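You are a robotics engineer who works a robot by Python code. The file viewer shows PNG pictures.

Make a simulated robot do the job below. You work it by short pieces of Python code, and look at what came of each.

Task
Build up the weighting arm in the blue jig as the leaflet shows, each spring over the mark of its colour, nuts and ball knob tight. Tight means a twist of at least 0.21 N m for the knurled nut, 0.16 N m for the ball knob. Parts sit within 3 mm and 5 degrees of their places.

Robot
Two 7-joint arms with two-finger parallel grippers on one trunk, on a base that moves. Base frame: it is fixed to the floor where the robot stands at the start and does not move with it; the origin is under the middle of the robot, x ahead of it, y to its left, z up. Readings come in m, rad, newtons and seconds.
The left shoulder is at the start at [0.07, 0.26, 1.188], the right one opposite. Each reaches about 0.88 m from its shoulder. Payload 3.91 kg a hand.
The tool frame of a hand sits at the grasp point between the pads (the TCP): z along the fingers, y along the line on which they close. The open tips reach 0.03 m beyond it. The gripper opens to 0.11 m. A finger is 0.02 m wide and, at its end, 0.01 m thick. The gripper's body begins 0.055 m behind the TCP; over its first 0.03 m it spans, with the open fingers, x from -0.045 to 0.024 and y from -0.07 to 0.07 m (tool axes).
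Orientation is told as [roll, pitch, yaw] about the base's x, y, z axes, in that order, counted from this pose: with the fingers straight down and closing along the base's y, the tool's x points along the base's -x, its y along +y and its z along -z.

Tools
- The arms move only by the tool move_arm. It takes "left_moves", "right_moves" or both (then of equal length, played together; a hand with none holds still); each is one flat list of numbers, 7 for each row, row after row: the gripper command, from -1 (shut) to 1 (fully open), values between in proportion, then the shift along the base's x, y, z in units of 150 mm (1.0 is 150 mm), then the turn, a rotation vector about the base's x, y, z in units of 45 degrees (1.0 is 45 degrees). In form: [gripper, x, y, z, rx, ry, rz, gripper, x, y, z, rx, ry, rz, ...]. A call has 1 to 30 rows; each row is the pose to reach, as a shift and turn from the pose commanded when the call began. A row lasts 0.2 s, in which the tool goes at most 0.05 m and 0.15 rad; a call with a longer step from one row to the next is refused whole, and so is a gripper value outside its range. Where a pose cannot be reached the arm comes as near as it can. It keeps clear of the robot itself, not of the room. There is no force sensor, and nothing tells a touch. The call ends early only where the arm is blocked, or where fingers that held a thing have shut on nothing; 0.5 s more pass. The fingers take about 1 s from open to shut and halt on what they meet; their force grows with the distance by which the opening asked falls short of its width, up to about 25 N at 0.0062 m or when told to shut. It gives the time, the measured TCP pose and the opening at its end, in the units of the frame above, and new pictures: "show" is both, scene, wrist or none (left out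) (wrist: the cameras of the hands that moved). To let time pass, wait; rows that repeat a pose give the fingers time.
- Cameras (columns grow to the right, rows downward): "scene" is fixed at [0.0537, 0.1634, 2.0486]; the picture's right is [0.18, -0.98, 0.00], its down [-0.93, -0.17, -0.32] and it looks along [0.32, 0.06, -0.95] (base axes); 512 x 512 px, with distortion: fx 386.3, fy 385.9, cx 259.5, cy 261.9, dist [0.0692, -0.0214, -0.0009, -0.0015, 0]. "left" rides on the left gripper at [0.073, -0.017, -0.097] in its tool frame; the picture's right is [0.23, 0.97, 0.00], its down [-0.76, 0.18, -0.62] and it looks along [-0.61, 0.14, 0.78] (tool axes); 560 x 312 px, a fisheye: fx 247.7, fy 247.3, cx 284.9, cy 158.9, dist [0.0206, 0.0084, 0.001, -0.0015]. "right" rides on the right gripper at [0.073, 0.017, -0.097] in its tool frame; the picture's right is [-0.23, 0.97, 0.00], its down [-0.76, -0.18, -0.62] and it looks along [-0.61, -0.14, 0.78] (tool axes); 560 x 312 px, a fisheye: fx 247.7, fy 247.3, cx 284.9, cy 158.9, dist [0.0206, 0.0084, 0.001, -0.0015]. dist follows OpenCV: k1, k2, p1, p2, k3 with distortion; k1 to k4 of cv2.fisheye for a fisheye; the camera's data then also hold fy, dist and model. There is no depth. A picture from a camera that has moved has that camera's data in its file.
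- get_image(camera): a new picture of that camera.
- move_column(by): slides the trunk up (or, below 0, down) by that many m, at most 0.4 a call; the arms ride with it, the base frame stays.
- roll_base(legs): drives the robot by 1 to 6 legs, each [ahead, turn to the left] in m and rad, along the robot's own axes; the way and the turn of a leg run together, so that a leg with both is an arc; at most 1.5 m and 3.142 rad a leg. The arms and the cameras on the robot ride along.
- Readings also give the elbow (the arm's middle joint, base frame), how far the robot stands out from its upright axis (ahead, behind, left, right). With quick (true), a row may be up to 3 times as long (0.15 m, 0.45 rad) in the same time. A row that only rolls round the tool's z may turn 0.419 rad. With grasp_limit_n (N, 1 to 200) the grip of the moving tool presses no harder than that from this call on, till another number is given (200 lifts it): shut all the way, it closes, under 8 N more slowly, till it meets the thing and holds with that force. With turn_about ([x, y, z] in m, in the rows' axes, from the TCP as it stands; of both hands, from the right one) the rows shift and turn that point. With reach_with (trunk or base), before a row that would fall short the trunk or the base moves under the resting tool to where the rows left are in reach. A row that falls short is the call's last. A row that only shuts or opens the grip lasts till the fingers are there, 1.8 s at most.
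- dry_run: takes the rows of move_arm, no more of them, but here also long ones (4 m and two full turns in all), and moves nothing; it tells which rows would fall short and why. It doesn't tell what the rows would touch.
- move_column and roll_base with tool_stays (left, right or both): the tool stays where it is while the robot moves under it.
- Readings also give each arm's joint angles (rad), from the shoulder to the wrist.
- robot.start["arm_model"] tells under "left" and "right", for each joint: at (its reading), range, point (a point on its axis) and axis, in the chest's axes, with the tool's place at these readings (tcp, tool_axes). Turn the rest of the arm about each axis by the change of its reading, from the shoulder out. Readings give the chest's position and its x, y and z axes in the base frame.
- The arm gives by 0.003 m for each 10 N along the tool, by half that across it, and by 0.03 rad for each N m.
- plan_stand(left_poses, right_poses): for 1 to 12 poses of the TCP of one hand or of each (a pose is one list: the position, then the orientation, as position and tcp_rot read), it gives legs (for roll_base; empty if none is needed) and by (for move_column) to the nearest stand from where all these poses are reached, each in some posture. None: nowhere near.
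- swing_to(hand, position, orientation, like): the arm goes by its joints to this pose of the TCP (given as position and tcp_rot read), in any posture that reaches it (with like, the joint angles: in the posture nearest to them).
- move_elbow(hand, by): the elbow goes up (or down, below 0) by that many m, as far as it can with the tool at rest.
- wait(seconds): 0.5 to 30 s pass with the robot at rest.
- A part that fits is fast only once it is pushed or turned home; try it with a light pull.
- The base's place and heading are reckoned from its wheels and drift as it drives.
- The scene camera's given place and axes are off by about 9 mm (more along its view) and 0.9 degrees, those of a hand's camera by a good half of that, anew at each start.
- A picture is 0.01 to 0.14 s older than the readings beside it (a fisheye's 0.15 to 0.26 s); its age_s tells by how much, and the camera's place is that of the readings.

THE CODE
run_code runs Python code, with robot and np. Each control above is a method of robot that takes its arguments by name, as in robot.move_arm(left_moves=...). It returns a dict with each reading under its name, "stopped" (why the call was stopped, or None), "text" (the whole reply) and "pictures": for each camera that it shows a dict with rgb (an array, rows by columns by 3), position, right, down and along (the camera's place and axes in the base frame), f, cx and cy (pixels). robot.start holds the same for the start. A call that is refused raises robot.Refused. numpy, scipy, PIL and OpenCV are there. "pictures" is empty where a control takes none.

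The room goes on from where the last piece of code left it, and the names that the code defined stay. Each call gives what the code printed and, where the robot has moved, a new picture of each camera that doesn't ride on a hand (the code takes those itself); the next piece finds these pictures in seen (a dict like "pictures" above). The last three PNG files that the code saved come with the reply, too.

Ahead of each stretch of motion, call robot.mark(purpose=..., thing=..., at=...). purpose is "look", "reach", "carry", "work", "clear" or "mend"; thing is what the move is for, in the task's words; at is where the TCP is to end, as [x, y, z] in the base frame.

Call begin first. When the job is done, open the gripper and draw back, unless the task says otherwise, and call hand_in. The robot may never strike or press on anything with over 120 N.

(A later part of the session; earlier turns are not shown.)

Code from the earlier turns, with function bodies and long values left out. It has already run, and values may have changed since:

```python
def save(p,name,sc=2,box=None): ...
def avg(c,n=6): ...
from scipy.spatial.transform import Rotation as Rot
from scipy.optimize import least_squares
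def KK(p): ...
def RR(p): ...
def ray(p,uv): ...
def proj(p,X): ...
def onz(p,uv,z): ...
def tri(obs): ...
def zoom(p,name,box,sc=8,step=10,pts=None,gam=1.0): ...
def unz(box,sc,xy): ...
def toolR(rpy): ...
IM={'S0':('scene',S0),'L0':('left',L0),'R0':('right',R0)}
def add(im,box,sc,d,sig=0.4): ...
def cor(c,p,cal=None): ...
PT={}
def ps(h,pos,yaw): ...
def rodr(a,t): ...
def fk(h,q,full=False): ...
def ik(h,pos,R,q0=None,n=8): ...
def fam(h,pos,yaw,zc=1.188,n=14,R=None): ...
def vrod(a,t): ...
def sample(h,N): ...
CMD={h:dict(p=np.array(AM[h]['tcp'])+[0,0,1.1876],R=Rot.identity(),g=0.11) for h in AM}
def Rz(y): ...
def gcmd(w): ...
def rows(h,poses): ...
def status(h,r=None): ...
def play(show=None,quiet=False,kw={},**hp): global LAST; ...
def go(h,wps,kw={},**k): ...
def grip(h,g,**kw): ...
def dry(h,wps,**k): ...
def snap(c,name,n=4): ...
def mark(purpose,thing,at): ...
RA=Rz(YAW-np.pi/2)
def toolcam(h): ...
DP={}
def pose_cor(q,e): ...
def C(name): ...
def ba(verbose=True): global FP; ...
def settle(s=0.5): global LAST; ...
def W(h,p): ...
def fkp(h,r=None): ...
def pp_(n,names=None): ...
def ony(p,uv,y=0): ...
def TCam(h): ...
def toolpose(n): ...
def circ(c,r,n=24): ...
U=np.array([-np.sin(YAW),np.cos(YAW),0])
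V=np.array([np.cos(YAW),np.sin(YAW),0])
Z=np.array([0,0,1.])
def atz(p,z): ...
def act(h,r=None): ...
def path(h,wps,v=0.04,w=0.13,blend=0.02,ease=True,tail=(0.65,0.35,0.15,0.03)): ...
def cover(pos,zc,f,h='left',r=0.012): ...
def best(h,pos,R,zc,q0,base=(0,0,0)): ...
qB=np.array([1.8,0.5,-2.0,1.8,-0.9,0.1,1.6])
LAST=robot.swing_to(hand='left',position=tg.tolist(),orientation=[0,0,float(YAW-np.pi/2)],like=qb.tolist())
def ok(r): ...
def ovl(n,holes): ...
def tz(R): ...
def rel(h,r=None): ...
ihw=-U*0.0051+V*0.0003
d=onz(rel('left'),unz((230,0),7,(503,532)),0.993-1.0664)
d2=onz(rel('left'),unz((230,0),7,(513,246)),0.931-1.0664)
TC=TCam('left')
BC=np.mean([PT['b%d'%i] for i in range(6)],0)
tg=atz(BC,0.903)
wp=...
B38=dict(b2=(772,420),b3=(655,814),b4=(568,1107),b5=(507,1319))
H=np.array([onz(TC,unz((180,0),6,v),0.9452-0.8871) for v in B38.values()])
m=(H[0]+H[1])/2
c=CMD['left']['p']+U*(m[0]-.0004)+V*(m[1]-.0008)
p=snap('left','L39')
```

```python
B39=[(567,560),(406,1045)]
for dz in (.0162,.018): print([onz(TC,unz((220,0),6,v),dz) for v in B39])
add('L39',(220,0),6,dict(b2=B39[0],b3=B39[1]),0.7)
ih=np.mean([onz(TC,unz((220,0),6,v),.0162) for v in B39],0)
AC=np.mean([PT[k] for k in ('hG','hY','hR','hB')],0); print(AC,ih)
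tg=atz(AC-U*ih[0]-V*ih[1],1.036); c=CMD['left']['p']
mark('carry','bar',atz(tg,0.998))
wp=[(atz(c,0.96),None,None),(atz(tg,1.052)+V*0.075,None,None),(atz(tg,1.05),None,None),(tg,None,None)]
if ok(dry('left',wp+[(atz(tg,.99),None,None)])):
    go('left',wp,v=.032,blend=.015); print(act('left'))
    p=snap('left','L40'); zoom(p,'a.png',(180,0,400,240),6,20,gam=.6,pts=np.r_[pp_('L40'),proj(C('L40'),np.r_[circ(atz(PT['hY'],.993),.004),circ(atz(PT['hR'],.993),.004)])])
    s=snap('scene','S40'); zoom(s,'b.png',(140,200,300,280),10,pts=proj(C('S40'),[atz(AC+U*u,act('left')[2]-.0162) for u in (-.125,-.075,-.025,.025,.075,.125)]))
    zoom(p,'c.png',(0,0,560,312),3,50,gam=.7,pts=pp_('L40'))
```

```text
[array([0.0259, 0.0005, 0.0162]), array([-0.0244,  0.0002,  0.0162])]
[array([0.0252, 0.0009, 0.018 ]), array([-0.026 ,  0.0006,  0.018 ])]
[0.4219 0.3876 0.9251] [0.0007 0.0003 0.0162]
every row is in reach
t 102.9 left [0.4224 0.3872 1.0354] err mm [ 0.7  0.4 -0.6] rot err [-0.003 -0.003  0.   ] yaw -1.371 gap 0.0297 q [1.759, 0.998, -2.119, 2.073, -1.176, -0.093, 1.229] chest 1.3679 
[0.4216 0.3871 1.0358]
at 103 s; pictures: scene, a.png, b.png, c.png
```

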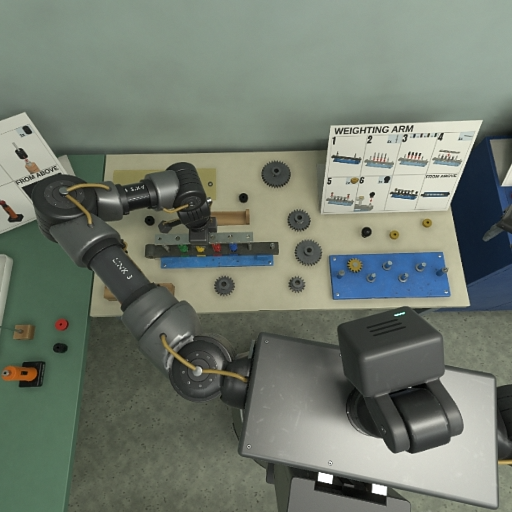

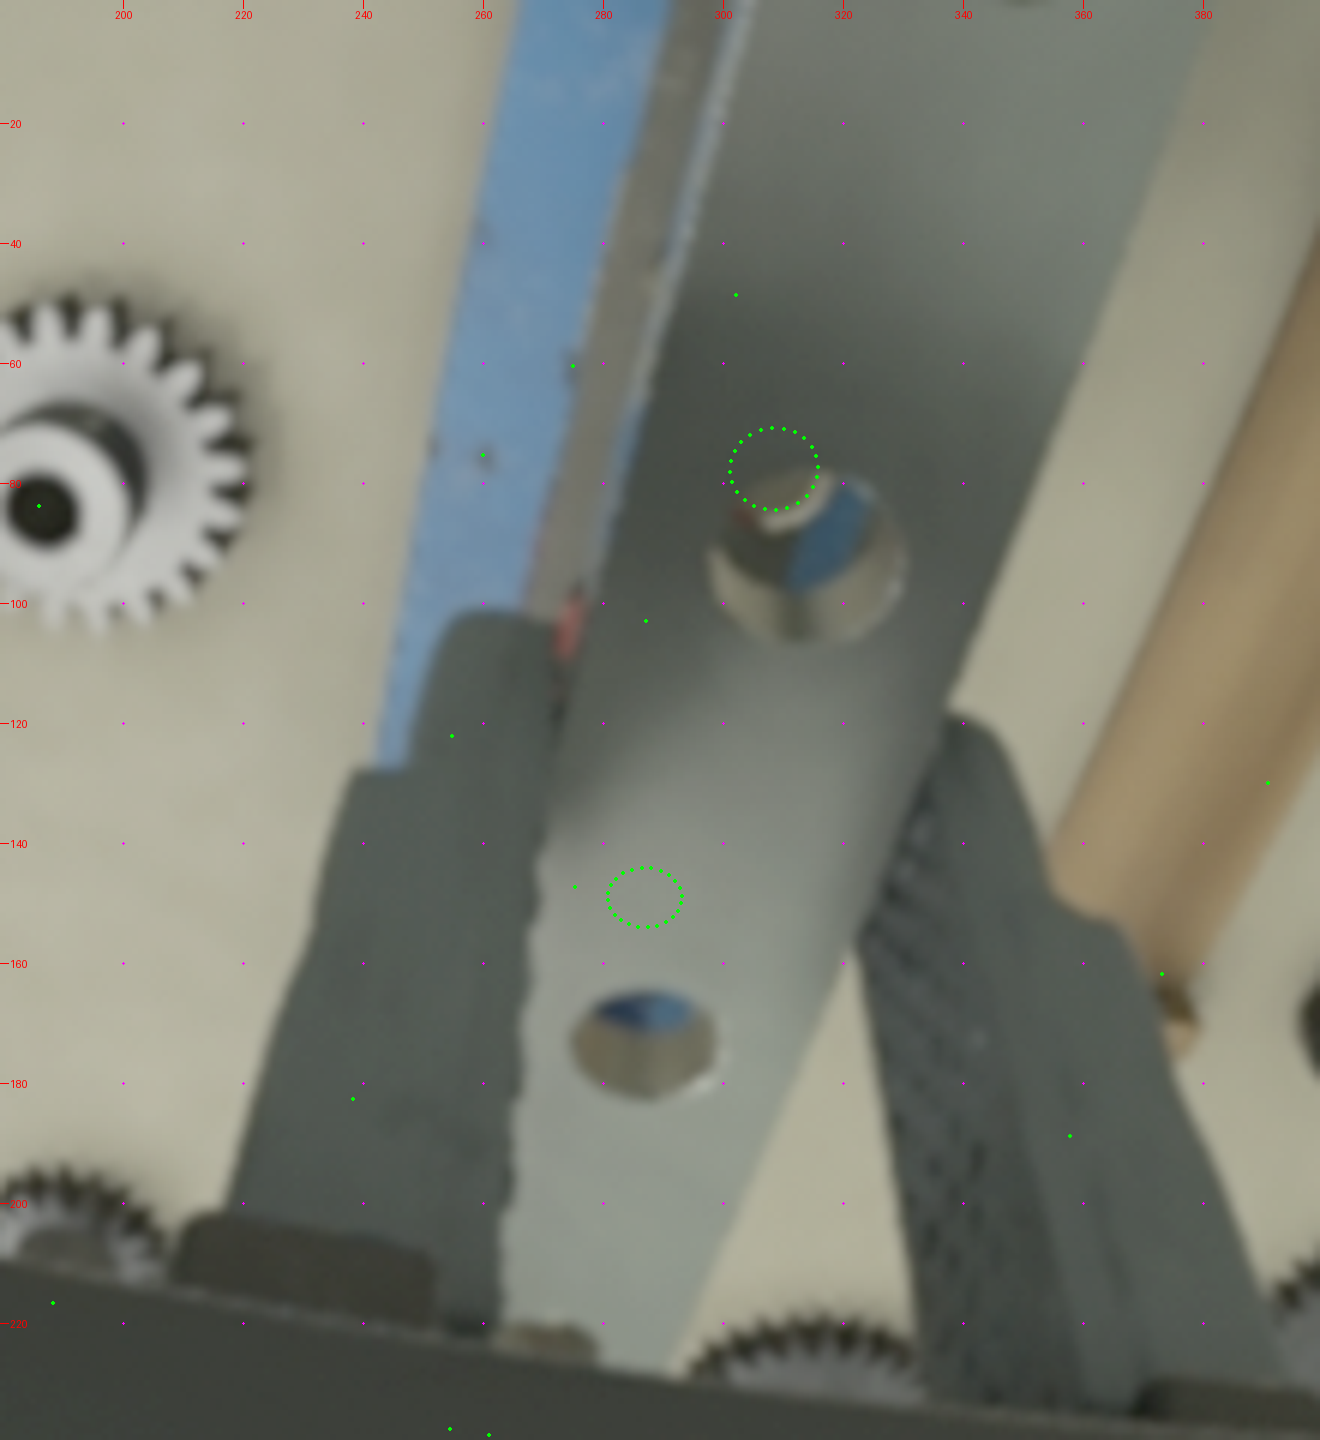

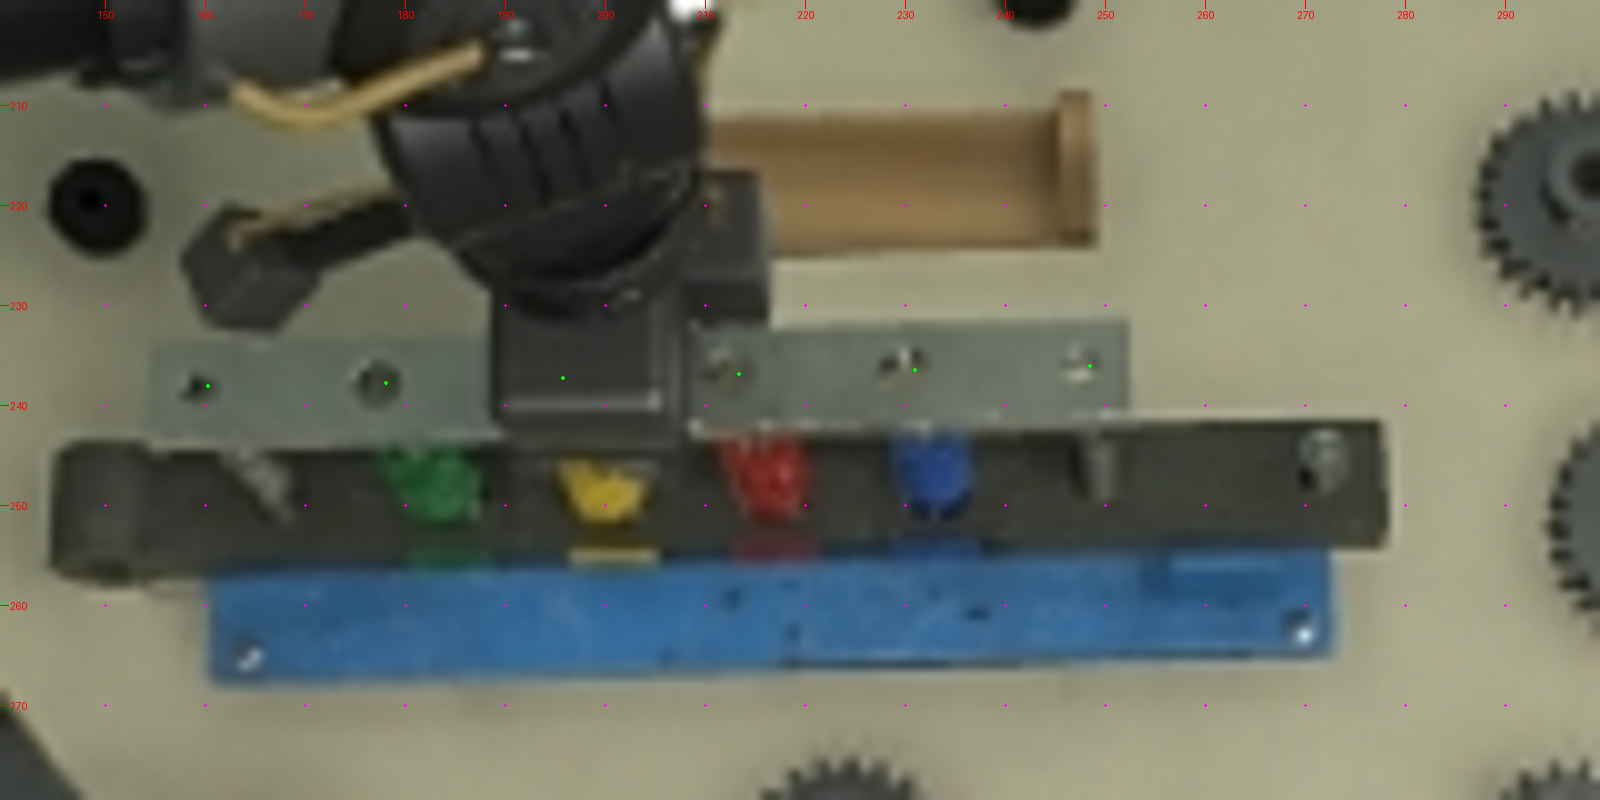

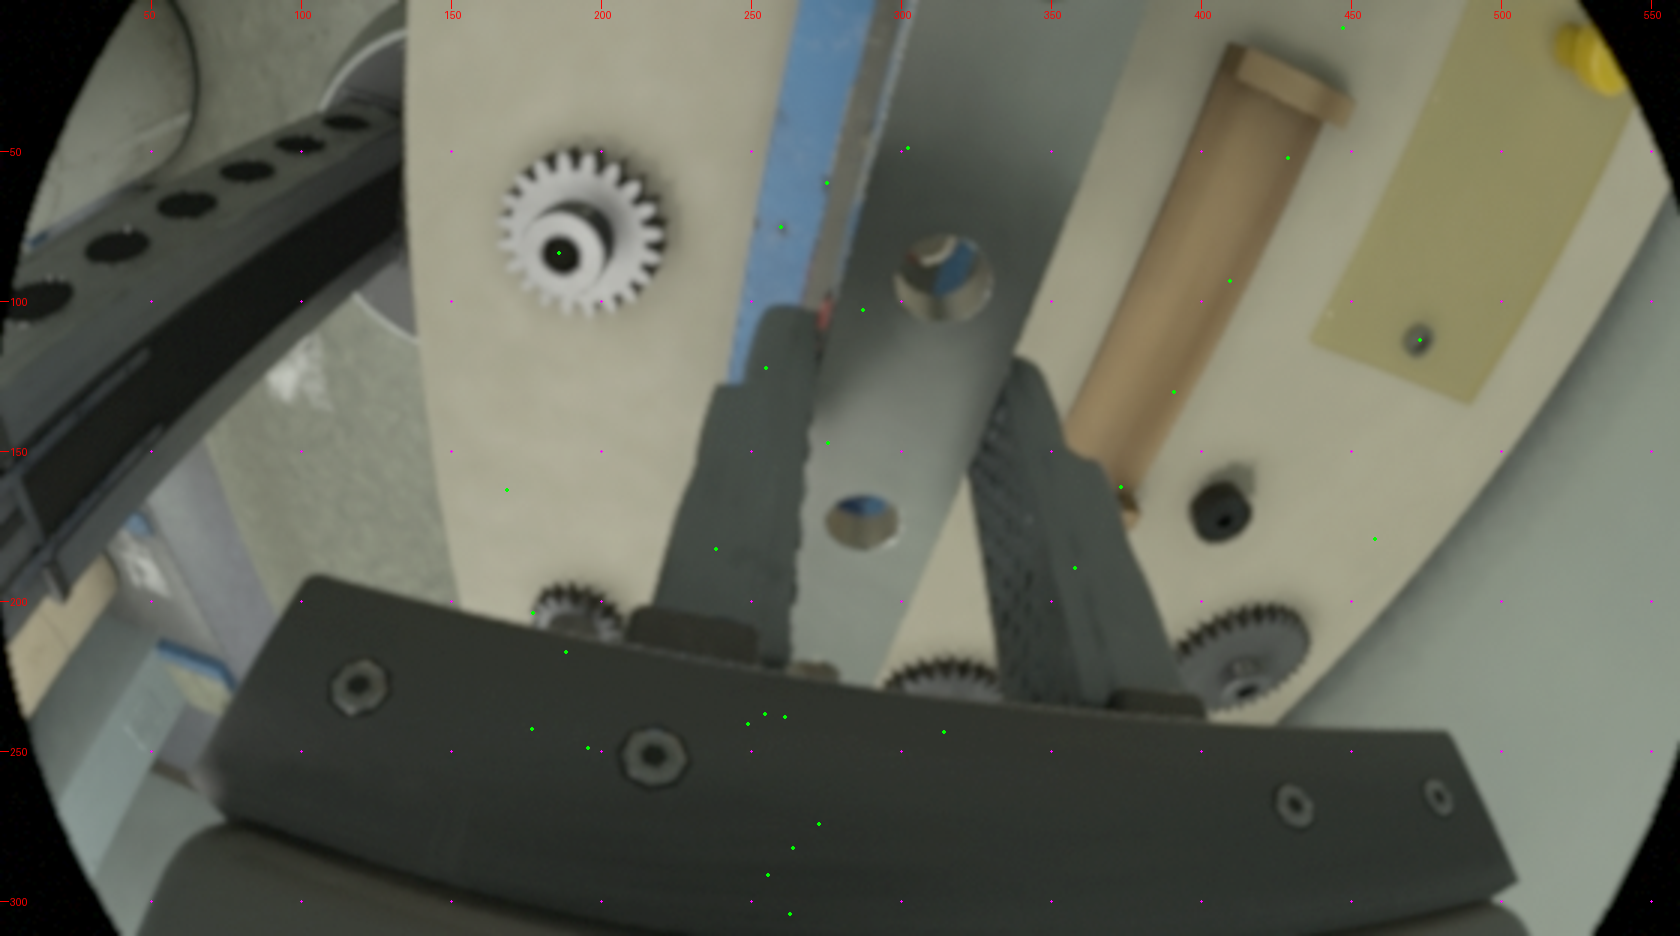

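```python
def locate(n,d,box,sc,sig=.4):
    """refine one picture's pose on known points"""
    q0=cor(*IM[n]); Xs=np.array([PT[k] if isinstance(k,str) else k for k in d]); uv=np.array([unz(box,sc,v) for v in d.values()])
    s=least_squares(lambda e:np.r_[((proj(pose_cor(q0,e),Xs)-uv)/sig).ravel(),e/np.array([.001,.001,.0006,.0012,.0012,.0015])],np.zeros(6),x_scale=.001); DP[n]=s.x; print('locate',s.x,s.fun.round(1))
locate('L40',dict(g20=(43,511),s2=(486,458),gd1=((1418/3-180)*6,340*2)),(180,0),6)
print(toolpose('L40')[0])
UV=np.array([U,V])
for k,v in (('hY',(807,560)),('hR',(646,1045))):
    print(k,UV@(onz(C('L40'),unz((180,0),6,v),toolpose('L40')[0][2]-.0162)-PT[k]))
for u,v in zip((.125,.075,-.025,-.075,-.125),[(197,388),(377,384),(727,370),(905,364),(1079,364)]):
    print(u,UV@(onz(C('S40'),unz((140,200),10,v),1.0195)-AC-U*u))
print('ends',[UV@(onz(C('S40'),unz((140,200),10,v),1.0195)-AC) for v in [(152,342),(149,440),(1130,321),(1130,414)]])
print('ends at rest',[UV@(onz(C('S0'),unz((90,160),8,v),.8871)-BC) for v in [(673,417),(673,490),(1357,403),(1357,474)]])
print(UV@(PT['sL']-AC),UV@(PT['sR']-AC))
zoom(IM['S19'][1],'b.png',(140,200,300,280),10,pts=proj(C('S19'),[atz(AC+U*u,z) for u,z in ((-.125,.9995),(-.075,.993),(-.025,.993),(.025,.993),(.075,.993),(.125,.9995))]))
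```

```text
locate [-0.0007  0.0006  0.0005  0.0002 -0.0004 -0.0005] [-0.3 -0.5 -0.4  0.   1.   0.6 -0.7  0.6  0.9  0.2 -0.4 -0.3]
[0.4206 0.3894 1.0352]
hY [ 0.0029 -0.0005]
hR [ 0.0025 -0.0007]
0.125 [ 0.0031 -0.0004]
0.075 [ 0.0025 -0.0004]
-0.025 [0.0034 0.0015]
-0.075 [0.0027 0.002 ]
-0.125 [0.003  0.0008]
ends [array([0.1415, 0.014 ]), array([ 0.1408, -0.0158]), array([-0.1368,  0.0136]), array([-0.1362, -0.0149])]
ends at rest [array([0.1404, 0.0148]), array([ 0.1392, -0.0177]), array([-0.1399,  0.0144]), array([-0.139 , -0.0174])]
[ 0.1249 -0.0004] [-0.1245  0.0003]
at 103 s; pictures: b.png
```

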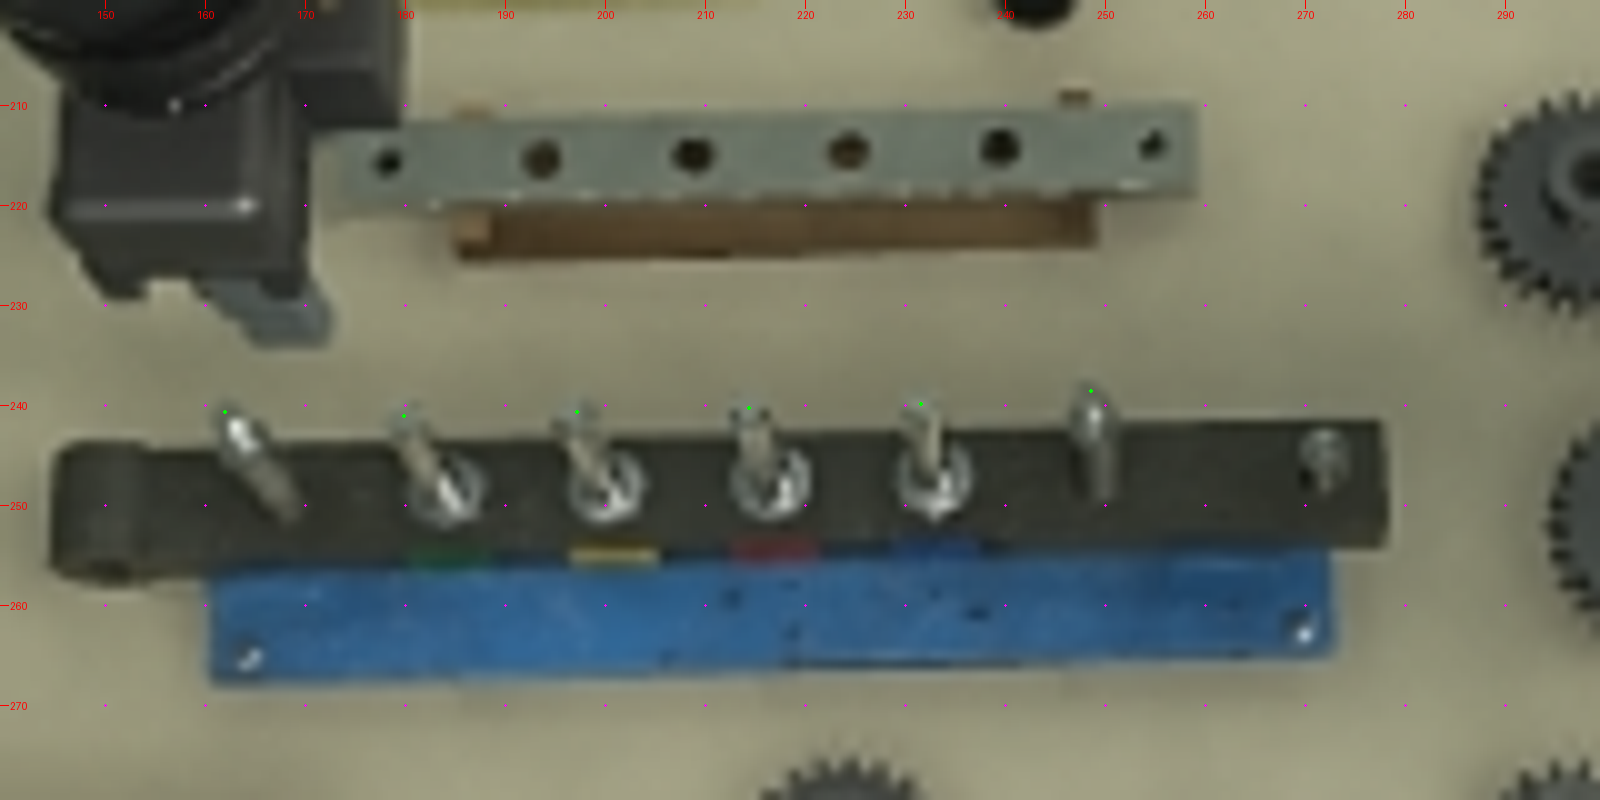

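```python
c=CMD['left']['p']-U*0.0026+V*0.0003
go('left',[(atz(c,1.029),None,None)],v=.012,tail=(.5,.2,.03)); print(act('left'))
p=snap('left','L41'); zoom(p,'a.png',(180,0,400,240),6,20,gam=.6,pts=np.r_[pp_('L41'),proj(C('L41'),np.r_[circ(atz(PT['hY'],.993),.004),circ(atz(PT['hY'],.991),.006)])])
s=snap('scene','S41'); zoom(s,'b.png',(140,200,300,280),10,pts=proj(C('S41'),[atz(AC+U*u,act('left')[2]-.0162) for u in (-.125,-.075,-.025,.025,.075,.125)]))
zoom(p,'c.png',(420,60,540,200),6,20,gam=.7,pts=pp_('L41'))
```

```text
t 104.1 left [0.4245 0.386  1.0289] err mm [ 1.9  1.6 -0.1] rot err [-0.003 -0.001  0.   ] yaw -1.371 gap 0.0297 q [1.74, 0.988, -2.119, 2.059, -1.164, -0.103, 1.225] chest 1.3679 
[0.4236 0.3858 1.0292]
at 104 s; pictures: scene, a.png, b.png, c.png
```

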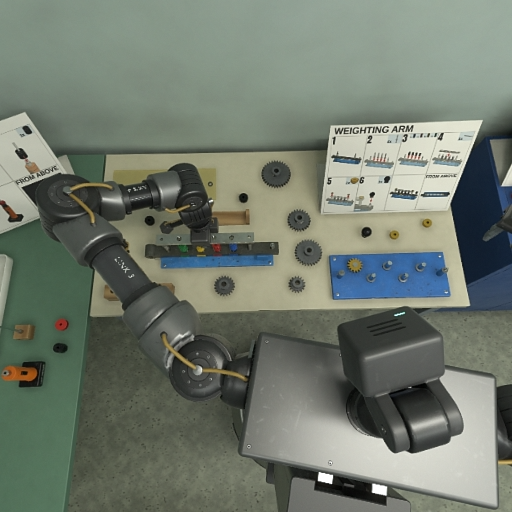

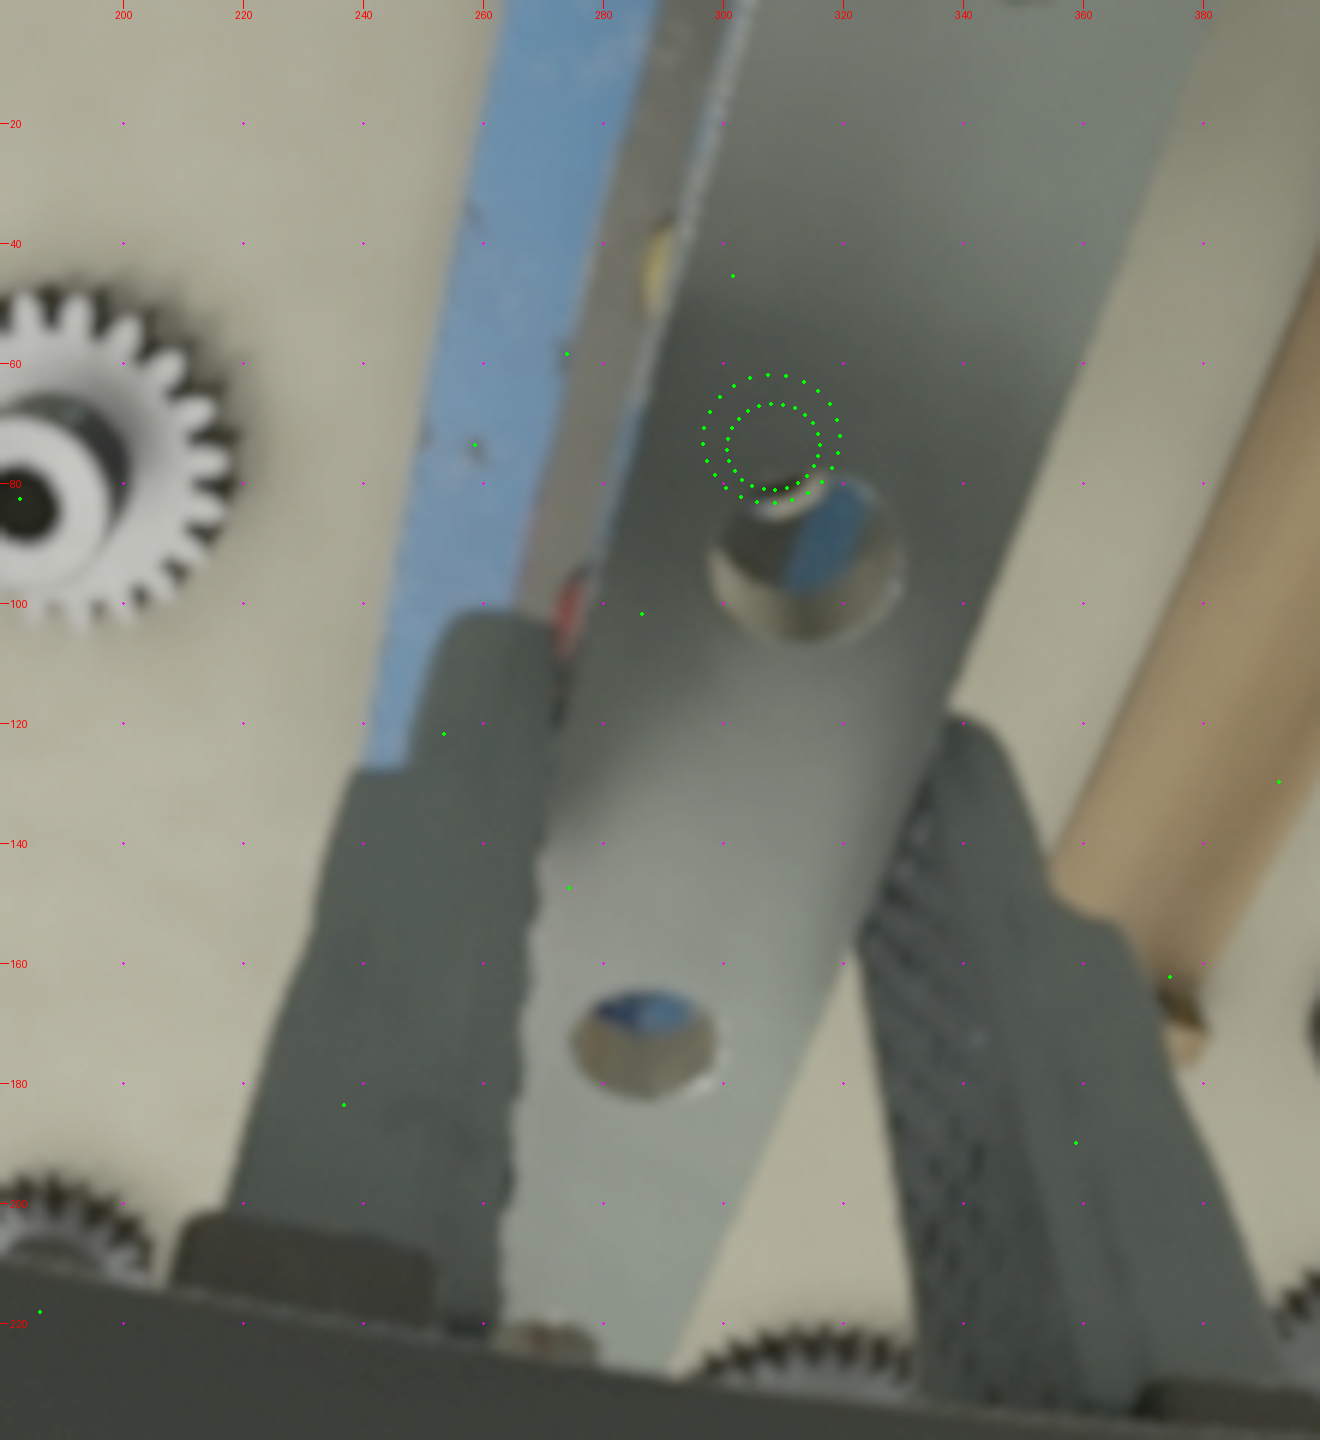

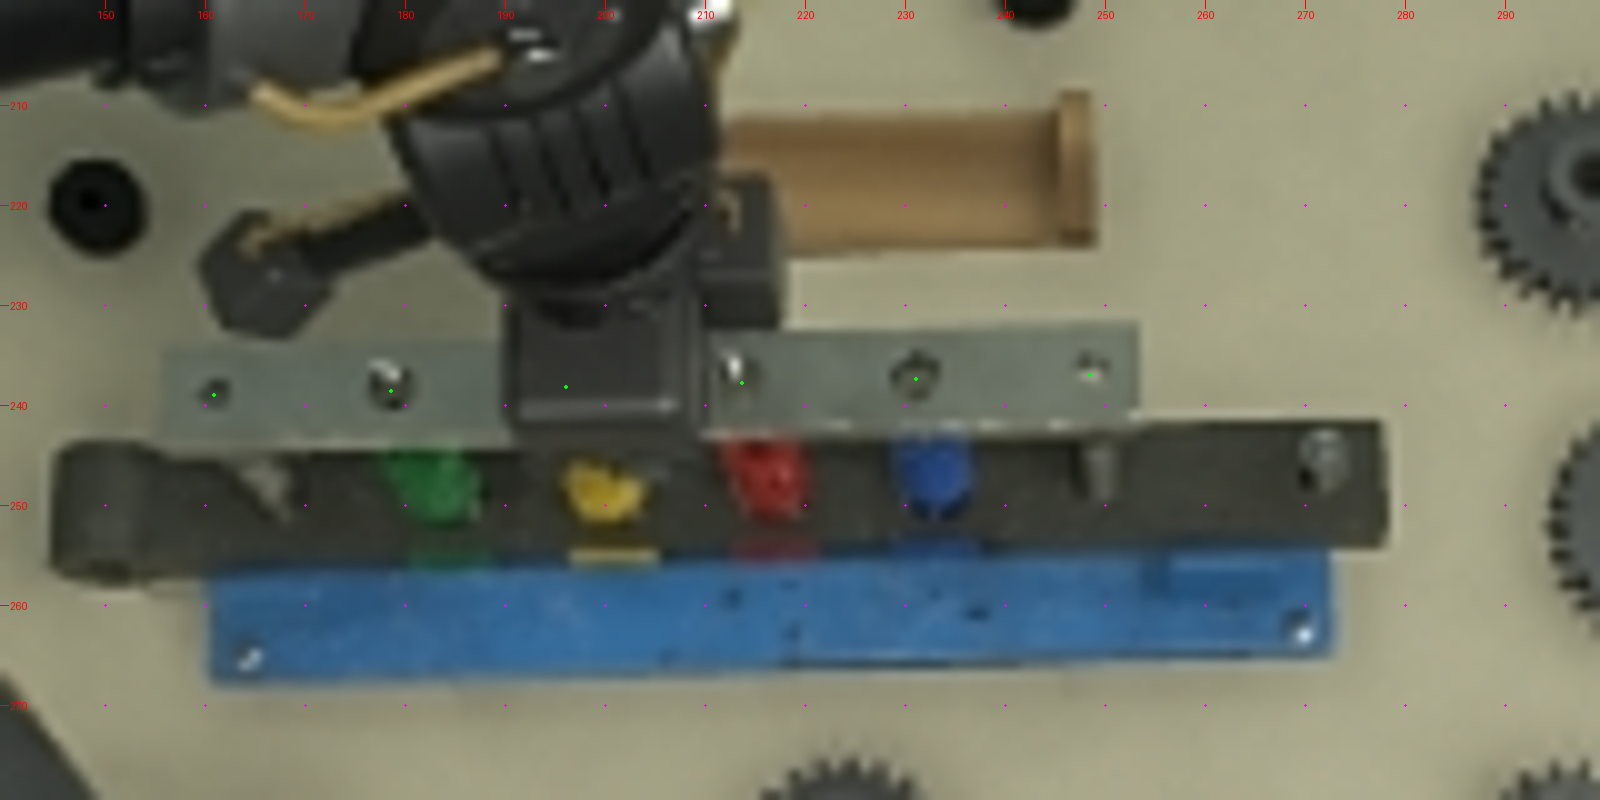

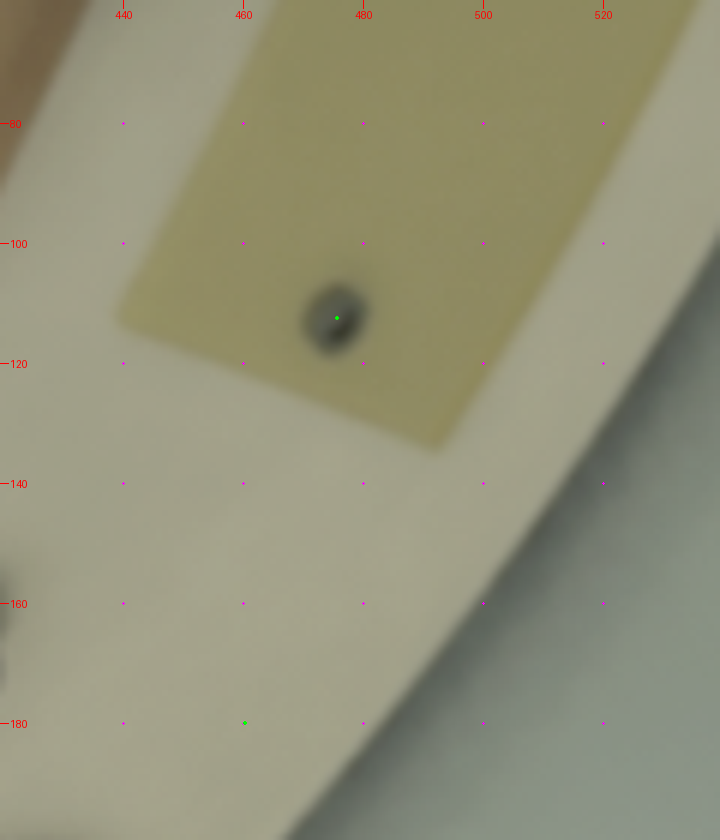

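```python
locate('L41',dict(g20=(22,506),s2=(476,452),gd1=(335+240*6,320+360)),(180,0),6)
print(toolpose('L41')[0])
for k,v in (('hY',(807,560)),('hR',(646,1045))):
    print(k,UV@(onz(C('L41'),unz((180,0),6,v),toolpose('L41')[0][2]-.0162)-PT[k]))
for u,v in zip((.125,.075,-.025,-.075,-.125),[(214,392),(390,386),(739,376),(917,374),(1091,368)]):
    print(u,UV@(onz(C('S41'),unz((140,200),10,v),1.013)-AC-U*u))
print('ends',[UV@(onz(C('S41'),unz((140,200),10,v),1.013)-AC) for v in [(163,345),(161,441),(1139,322),(1140,417)]])
```

```text
locate [-0.0006  0.0009  0.0001  0.0004 -0.0001 -0.0006] [-0.1 -0.4 -0.1 -0.3  0.2  0.5 -0.6  0.9  0.1  0.3 -0.1 -0.4]
[0.4231 0.3862 1.0292]
hY [-0.0007  0.0012]
hR [-0.001   0.0009]
0.125 [-0.      0.0009]
0.075 [0.0002 0.0015]
-0.025 [0.0008 0.0021]
-0.075 [-0.0003  0.0014]
-0.125 [-0.0003  0.002 ]
ends [array([0.1401, 0.0156]), array([ 0.1392, -0.0137]), array([-0.1394,  0.0159]), array([-0.139 , -0.0134])]
at 104 s; pictures: none, as the robot has not moved
```

```python
c=CMD['left']['p']+U*0.0005-V*0.0009
go('left',[(atz(c,1.027),None,None),(atz(c,1.012),None,None)],v=.005,blend=.001,tail=(.5,.1)); print(act('left'))
p=snap('left','L42'); zoom(p,'a.png',(180,0,400,240),5,20,gam=.6,pts=np.r_[pp_('L42')])
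s=snap('scene','S42'); zoom(s,'b.png',(140,200,300,280),10,pts=proj(C('S42'),[atz(AC+U*u,act('left')[2]-.0162) for u in (-.125,-.075,-.025,.025,.075,.125)]))
```

```text
t 106.2 left [0.4221 0.3863 1.0122] err mm [0.5 1.6 0.2] rot err [-0.003 -0.003  0.   ] yaw -1.371 gap 0.0297 q [1.696, 0.983, -2.122, 2.04, -1.134, -0.134, 1.21] chest 1.3679 
[0.4217 0.3858 1.0126]
at 106 s; pictures: scene, a.png, b.png
```

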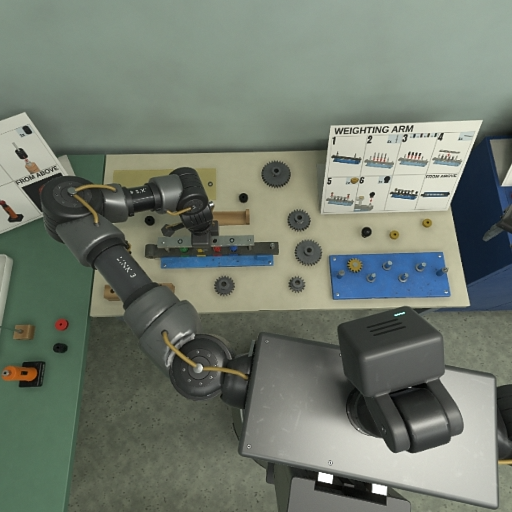

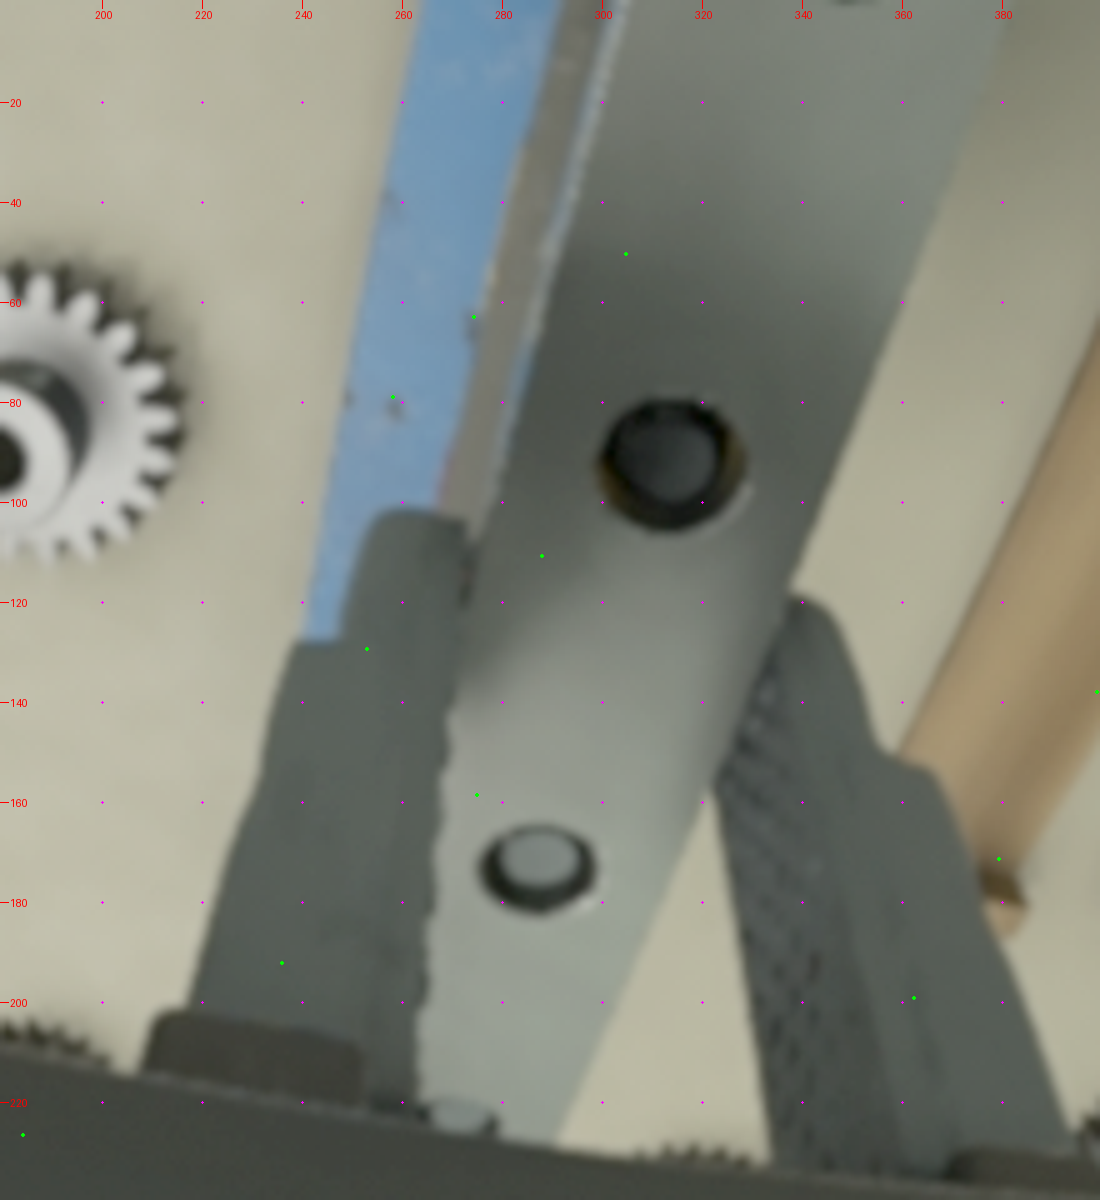

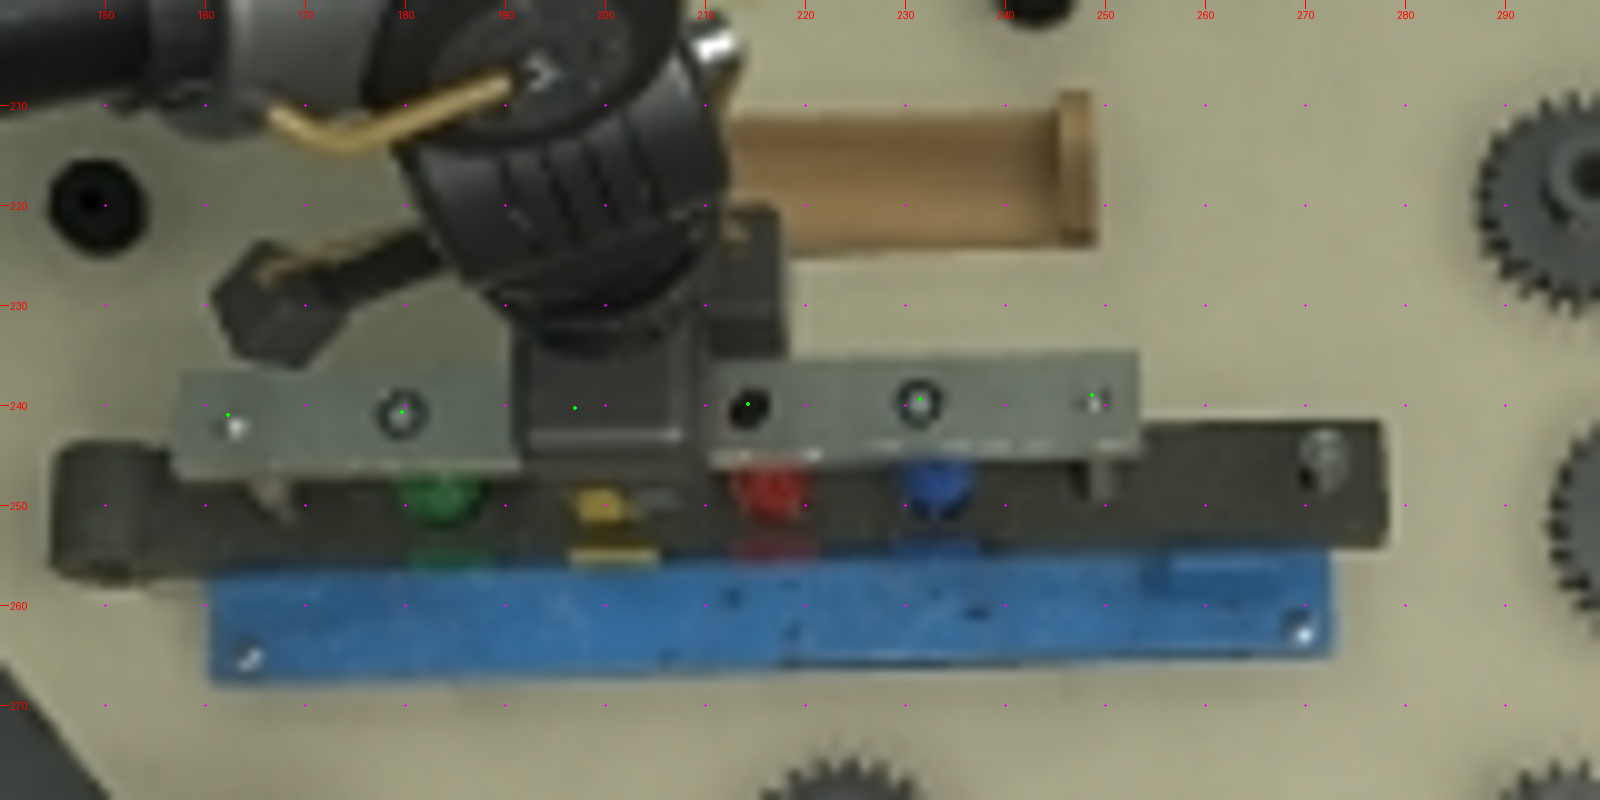

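```python
c=CMD['left']['p'].copy()
go('left',[(atz(c,0.9955),None,None)],v=.008,tail=(.5,.1)); print(act('left'))
p=snap('left','L43'); zoom(p,'a.png',(180,0,400,240),5,20,gam=.6,pts=np.r_[pp_('L43')])
for bs in [(0,0,-.3),(0,0,-.35),(0,0,-.4),(0,0,-.45),(0,0,-.55),(0,0,-.65),(0,0,-.75)]:
  print(bs,[(n,np.round([best('left',atz(PT[n],z),RA,zc,qB,bs)[0] for zc in (1.29,1.367)],2)) for n,z in [('n1',.895),('n2',.895),('ball',.9),('sR',1.03),('sK',.99),('sL',1.03)]])
qR=np.array([1.8,0.2,-2.0,1.6,-0.9,0.1,-2.])
for bs in [(0,0,a) for a in (-.4,-.2,0,.15,.3,.4,.5,.6,.7)]:
  print(bs,[(n,round(best('right',atz(PT[n],z),RA,1.367,qR,bs)[0],2).item()) for n,z in [('n1',.895),('n2',.895),('ball',.9),('sR',1.03),('sK',.99)] if best('right',atz(PT[n],z),RA,1.367,qR,bs)[0]>-1],'left sL',np.round(best('left',atz(PT['sL'],1.02),RA,1.367,qB,bs)[0],2))
```

```text
t 107.2 left [0.4213 0.3849 1.0005] err mm [-0.3  0.2  5. ] rot err [-0.002 -0.005  0.   ] yaw -1.371 gap 0.0297 q [1.662, 0.977, -2.122, 2.018, -1.11, -0.155, 1.19] chest 1.3676 
[0.4214 0.3854 1.0008]
(0, 0, -0.3) [('n1', array([ 0.08, -0.26])), ('n2', array([-9, -9])), ('ball', array([0.43, 0.4 ])), ('sR', array([0.1, 0.2])), ('sK', array([0.19, 0.32])), ('sL', array([-9, -9]))]
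(0, 0, -0.35) [('n1', array([0.2 , 0.04])), ('n2', array([-9, -9])), ('ball', array([0.43, 0.46])), ('sR', array([0.06, 0.16])), ('sK', array([0.15, 0.28])), ('sL', array([-9, -9]))]
(0, 0, -0.4) [('n1', array([0.31, 0.2 ])), ('n2', array([-9, -9])), ('ball', array([0.44, 0.47])), ('sR', array([0.02, 0.13])), ('sK', array([0.11, 0.24])), ('sL', array([-9, -9]))]
(0, 0, -0.45) [('n1', array([0.39, 0.32])), ('n2', array([-9, -9])), ('ball', array([0.44, 0.47])), ('sR', array([-0.02,  0.1 ])), ('sK', array([0.07, 0.21])), ('sL', array([-9, -9]))]
(0, 0, -0.55) [('n1', array([0.43, 0.46])), ('n2', array([-9, -9])), ('ball', array([0.44, 0.48])), ('sR', array([-9.  , -0.68])), ('sK', array([-0.  ,  0.14])), ('sL', array([-9, -9]))]
(0, 0, -0.65) [('n1', array([0.44, 0.48])), ('n2', array([-0.07, -9.  ])), ('ball', array([0.43, 0.49])), ('sR', array([-0.12, -9.  ])), ('sK', array([-0.07, -0.22])), ('sL', array([-9, -9]))]
(0, 0, -0.75) [('n1', array([0.44, 0.49])), ('n2', array([ 0.38, -0.04])), ('ball', array([0.43, 0.5 ])), ('sR', array([-9, -9])), ('sK', array([-0.12, -9.  ])), ('sL', array([-9, -9]))]
(0, 0, -0.4) [] left sL -9
(0, 0, -0.2) [('n1', 0.23), ('ball', 0.03), ('sK', -0.59)] left sL 0.31
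(0, 0, 0) [('n1', 0.47), ('n2', 0.44), ('ball', 0.43), ('sR', -0.51), ('sK', -0.27)] left sL 0.32
(0, 0, 0.15) [('n1', 0.49), ('n2', 0.49), ('ball', 0.47), ('sR', -0.28), ('sK', 0.01)] left sL 0.37
(0, 0, 0.3) [('n1', 0.51), ('n2', 0.52), ('ball', 0.49), ('sR', 0.01), ('sK', 0.22)] left sL 0.4
(0, 0, 0.4) [('n1', 0.52), ('n2', 0.54), ('ball', 0.49), ('sR', 0.16), ('sK', 0.33)] left sL 0.41
(0, 0, 0.5) [('n1', 0.53), ('n2', 0.56), ('ball', 0.5), ('sR', 0.29), ('sK', 0.43)] left sL 0.41
(0, 0, 0.6) [('n1', 0.56), ('ball', 0.51), ('sR', 0.4), ('sK', 0.44)] left sL 0.41
(0, 0, 0.7) [('ball', 0.53), ('sR', 0.44), ('sK', 0.44)] left sL 0.39
at 107 s; pictures: scene, a.png
```

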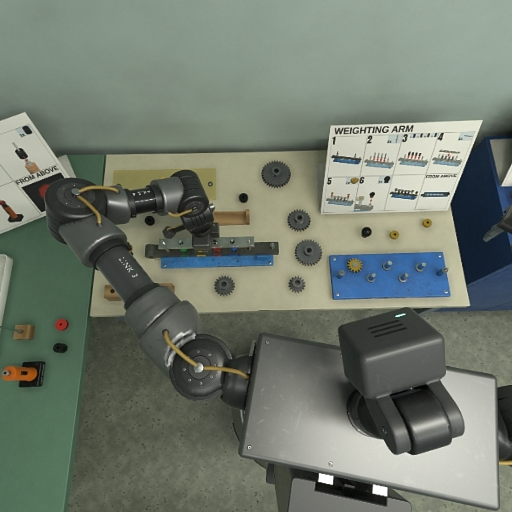

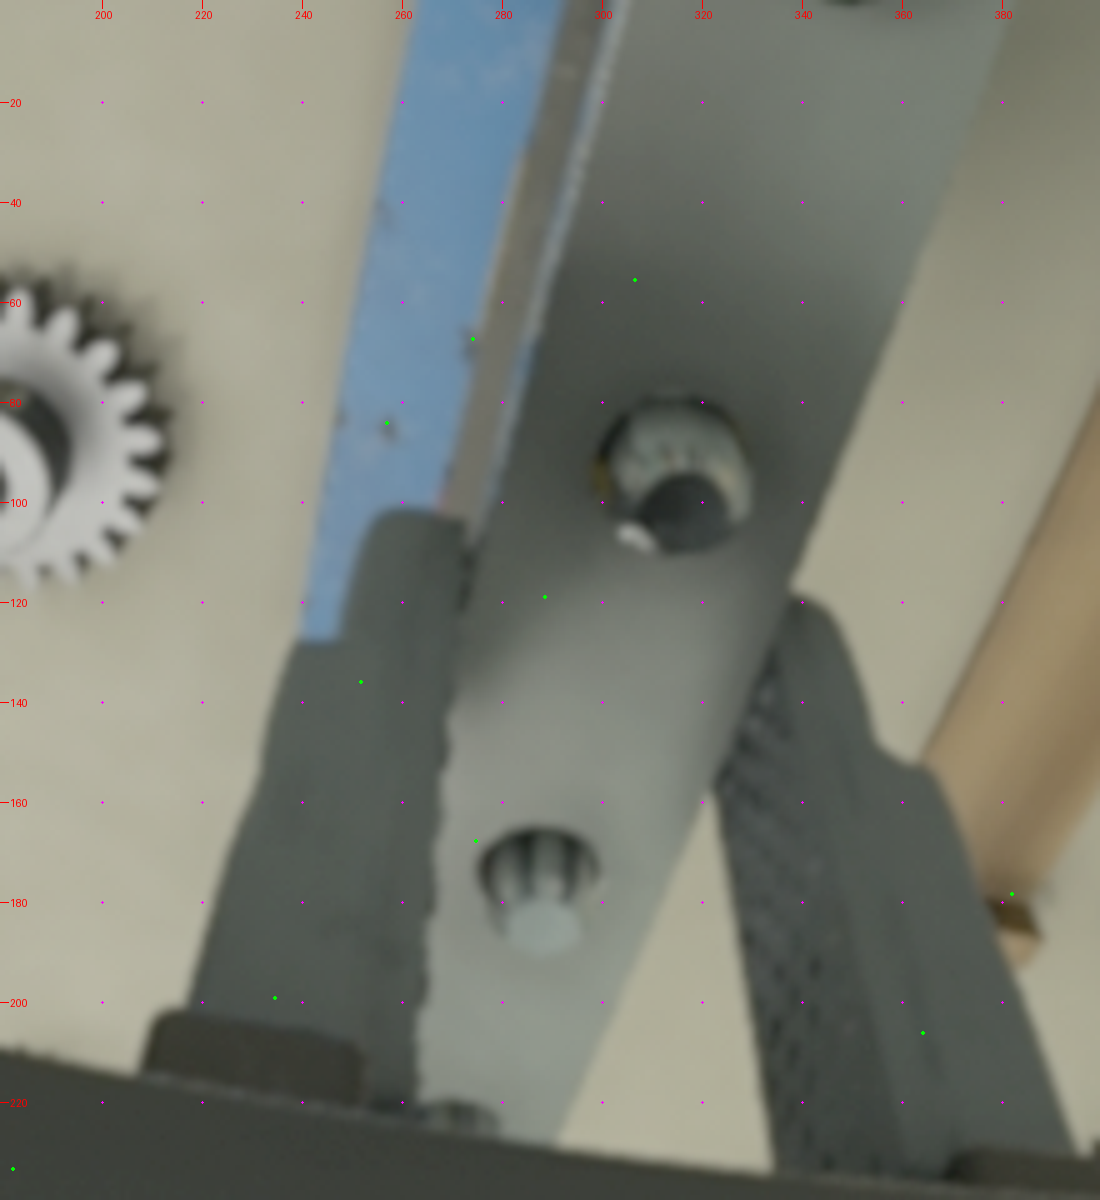

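```python
c=CMD['left']['p'].copy()
mark('clear','bar',atz(c,1.065))
play(left=[(atz(c,0.999),CMD['left']['R'],0.05)])
go('left',[(atz(c,1.065),None,None)],v=.035,tail=(.5,.05))
p=snap('left','L44'); zoom(p,'a.png',(180,0,400,240),5,20,gam=.6,pts=np.r_[pp_('L44')])
mark('reach','first knurled nut',atz(PT['n1'],0.894))
def turn_base(a):
    global LAST
    LAST=robot.roll_base(legs=[[0.0,float(a)]]); print(LAST['text'])
    b=LAST['robot x, y, heading']
    for h in CMD:
        CMD[h]['p']=act(h); CMD[h]['R']=Rz(LAST[h+'_tcp_rot'][2]); status(h)
turn_base(-0.47)
s=snap('scene','S45'); zoom(s,'b.png',(140,200,300,280),10,pts=proj(C('S45'),[atz(AC+U*u,.9845) for u in (-.125,-.075,-.025,.025,.075,.125)]))
p=snap('left','L45'); zoom(p,'c.png',(0,0,560,312),3,50,gam=.7,pts=pp_('L45'))
```

```text
t 108.1 left [0.4226 0.3849 0.9995] err mm [1.  0.2 0.5] rot err [-0.002 -0.005  0.   ] yaw -1.371 gap 0.0496 q [1.66, 0.977, -2.122, 2.019, -1.11, -0.157, 1.192] chest 1.3669 
t 109.3 left [0.4207 0.3848 1.0642] err mm [-0.9  0.1 -0.8] rot err [-0.002 -0.005  0.002] yaw -1.369 gap 0.0496 q [1.829, 1.005, -2.098, 2.115, -1.232, -0.042, 1.269] chest 1.3667 
time_s: 111.6
left_position: [0.5465, 0.162, 1.0654]
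left_tcp_rot: [0.003, 0.0, -1.825]
left_finger_gap: 0.0496
left_joint angles: [1.827, 1.002, -2.096, 2.115, -1.236, -0.04, 1.271]
left_elbow: [0.511, 0.378, 1.4098]
right_position: [0.2627, -0.4834, 1.2492]
right_tcp_rot: [0.0, 0.0, -0.859]
right_finger_gap: 0.0599
right_joint angles: [2.545, 0.6, -2.562, 2.126, -0.911, 0.485, -3.014]
right_elbow: [0.0432, -0.5341, 1.6209]
trunk travel left (down, up): [-0.877, 0.063]
robot x, y, heading: [-0.0024, 0.0005, -0.452]
stands out: [0.497, 0.284, 0.643, 0.539]
chest position: [0.0, -0.0, 1.3674]
chest axes: [[0.8989, -0.4381, -0.0001], [0.4381, 0.8989, -0.0002], [0.0002, 0.0002, 1.0]]
t 111.6 left [0.5465 0.162  1.0654] err mm [0.3 0.5 0.1] rot err [-0.001 -0.003  0.   ] yaw -1.825 gap 0.0496 q [1.827, 1.002, -2.096, 2.115, -1.236, -0.04, 1.271] chest 1.3674 
t 111.6 right [ 0.2627 -0.4834  1.2492] err mm [ 0.1 -0.1 -0.1] rot err [0. 0. 0.] yaw -0.859 gap 0.0599 q [2.545, 0.6, -2.562, 2.126, -0.911, 0.485, -3.014] chest 1.3674
at 112 s; pictures: scene, a.png, b.png, c.png
```

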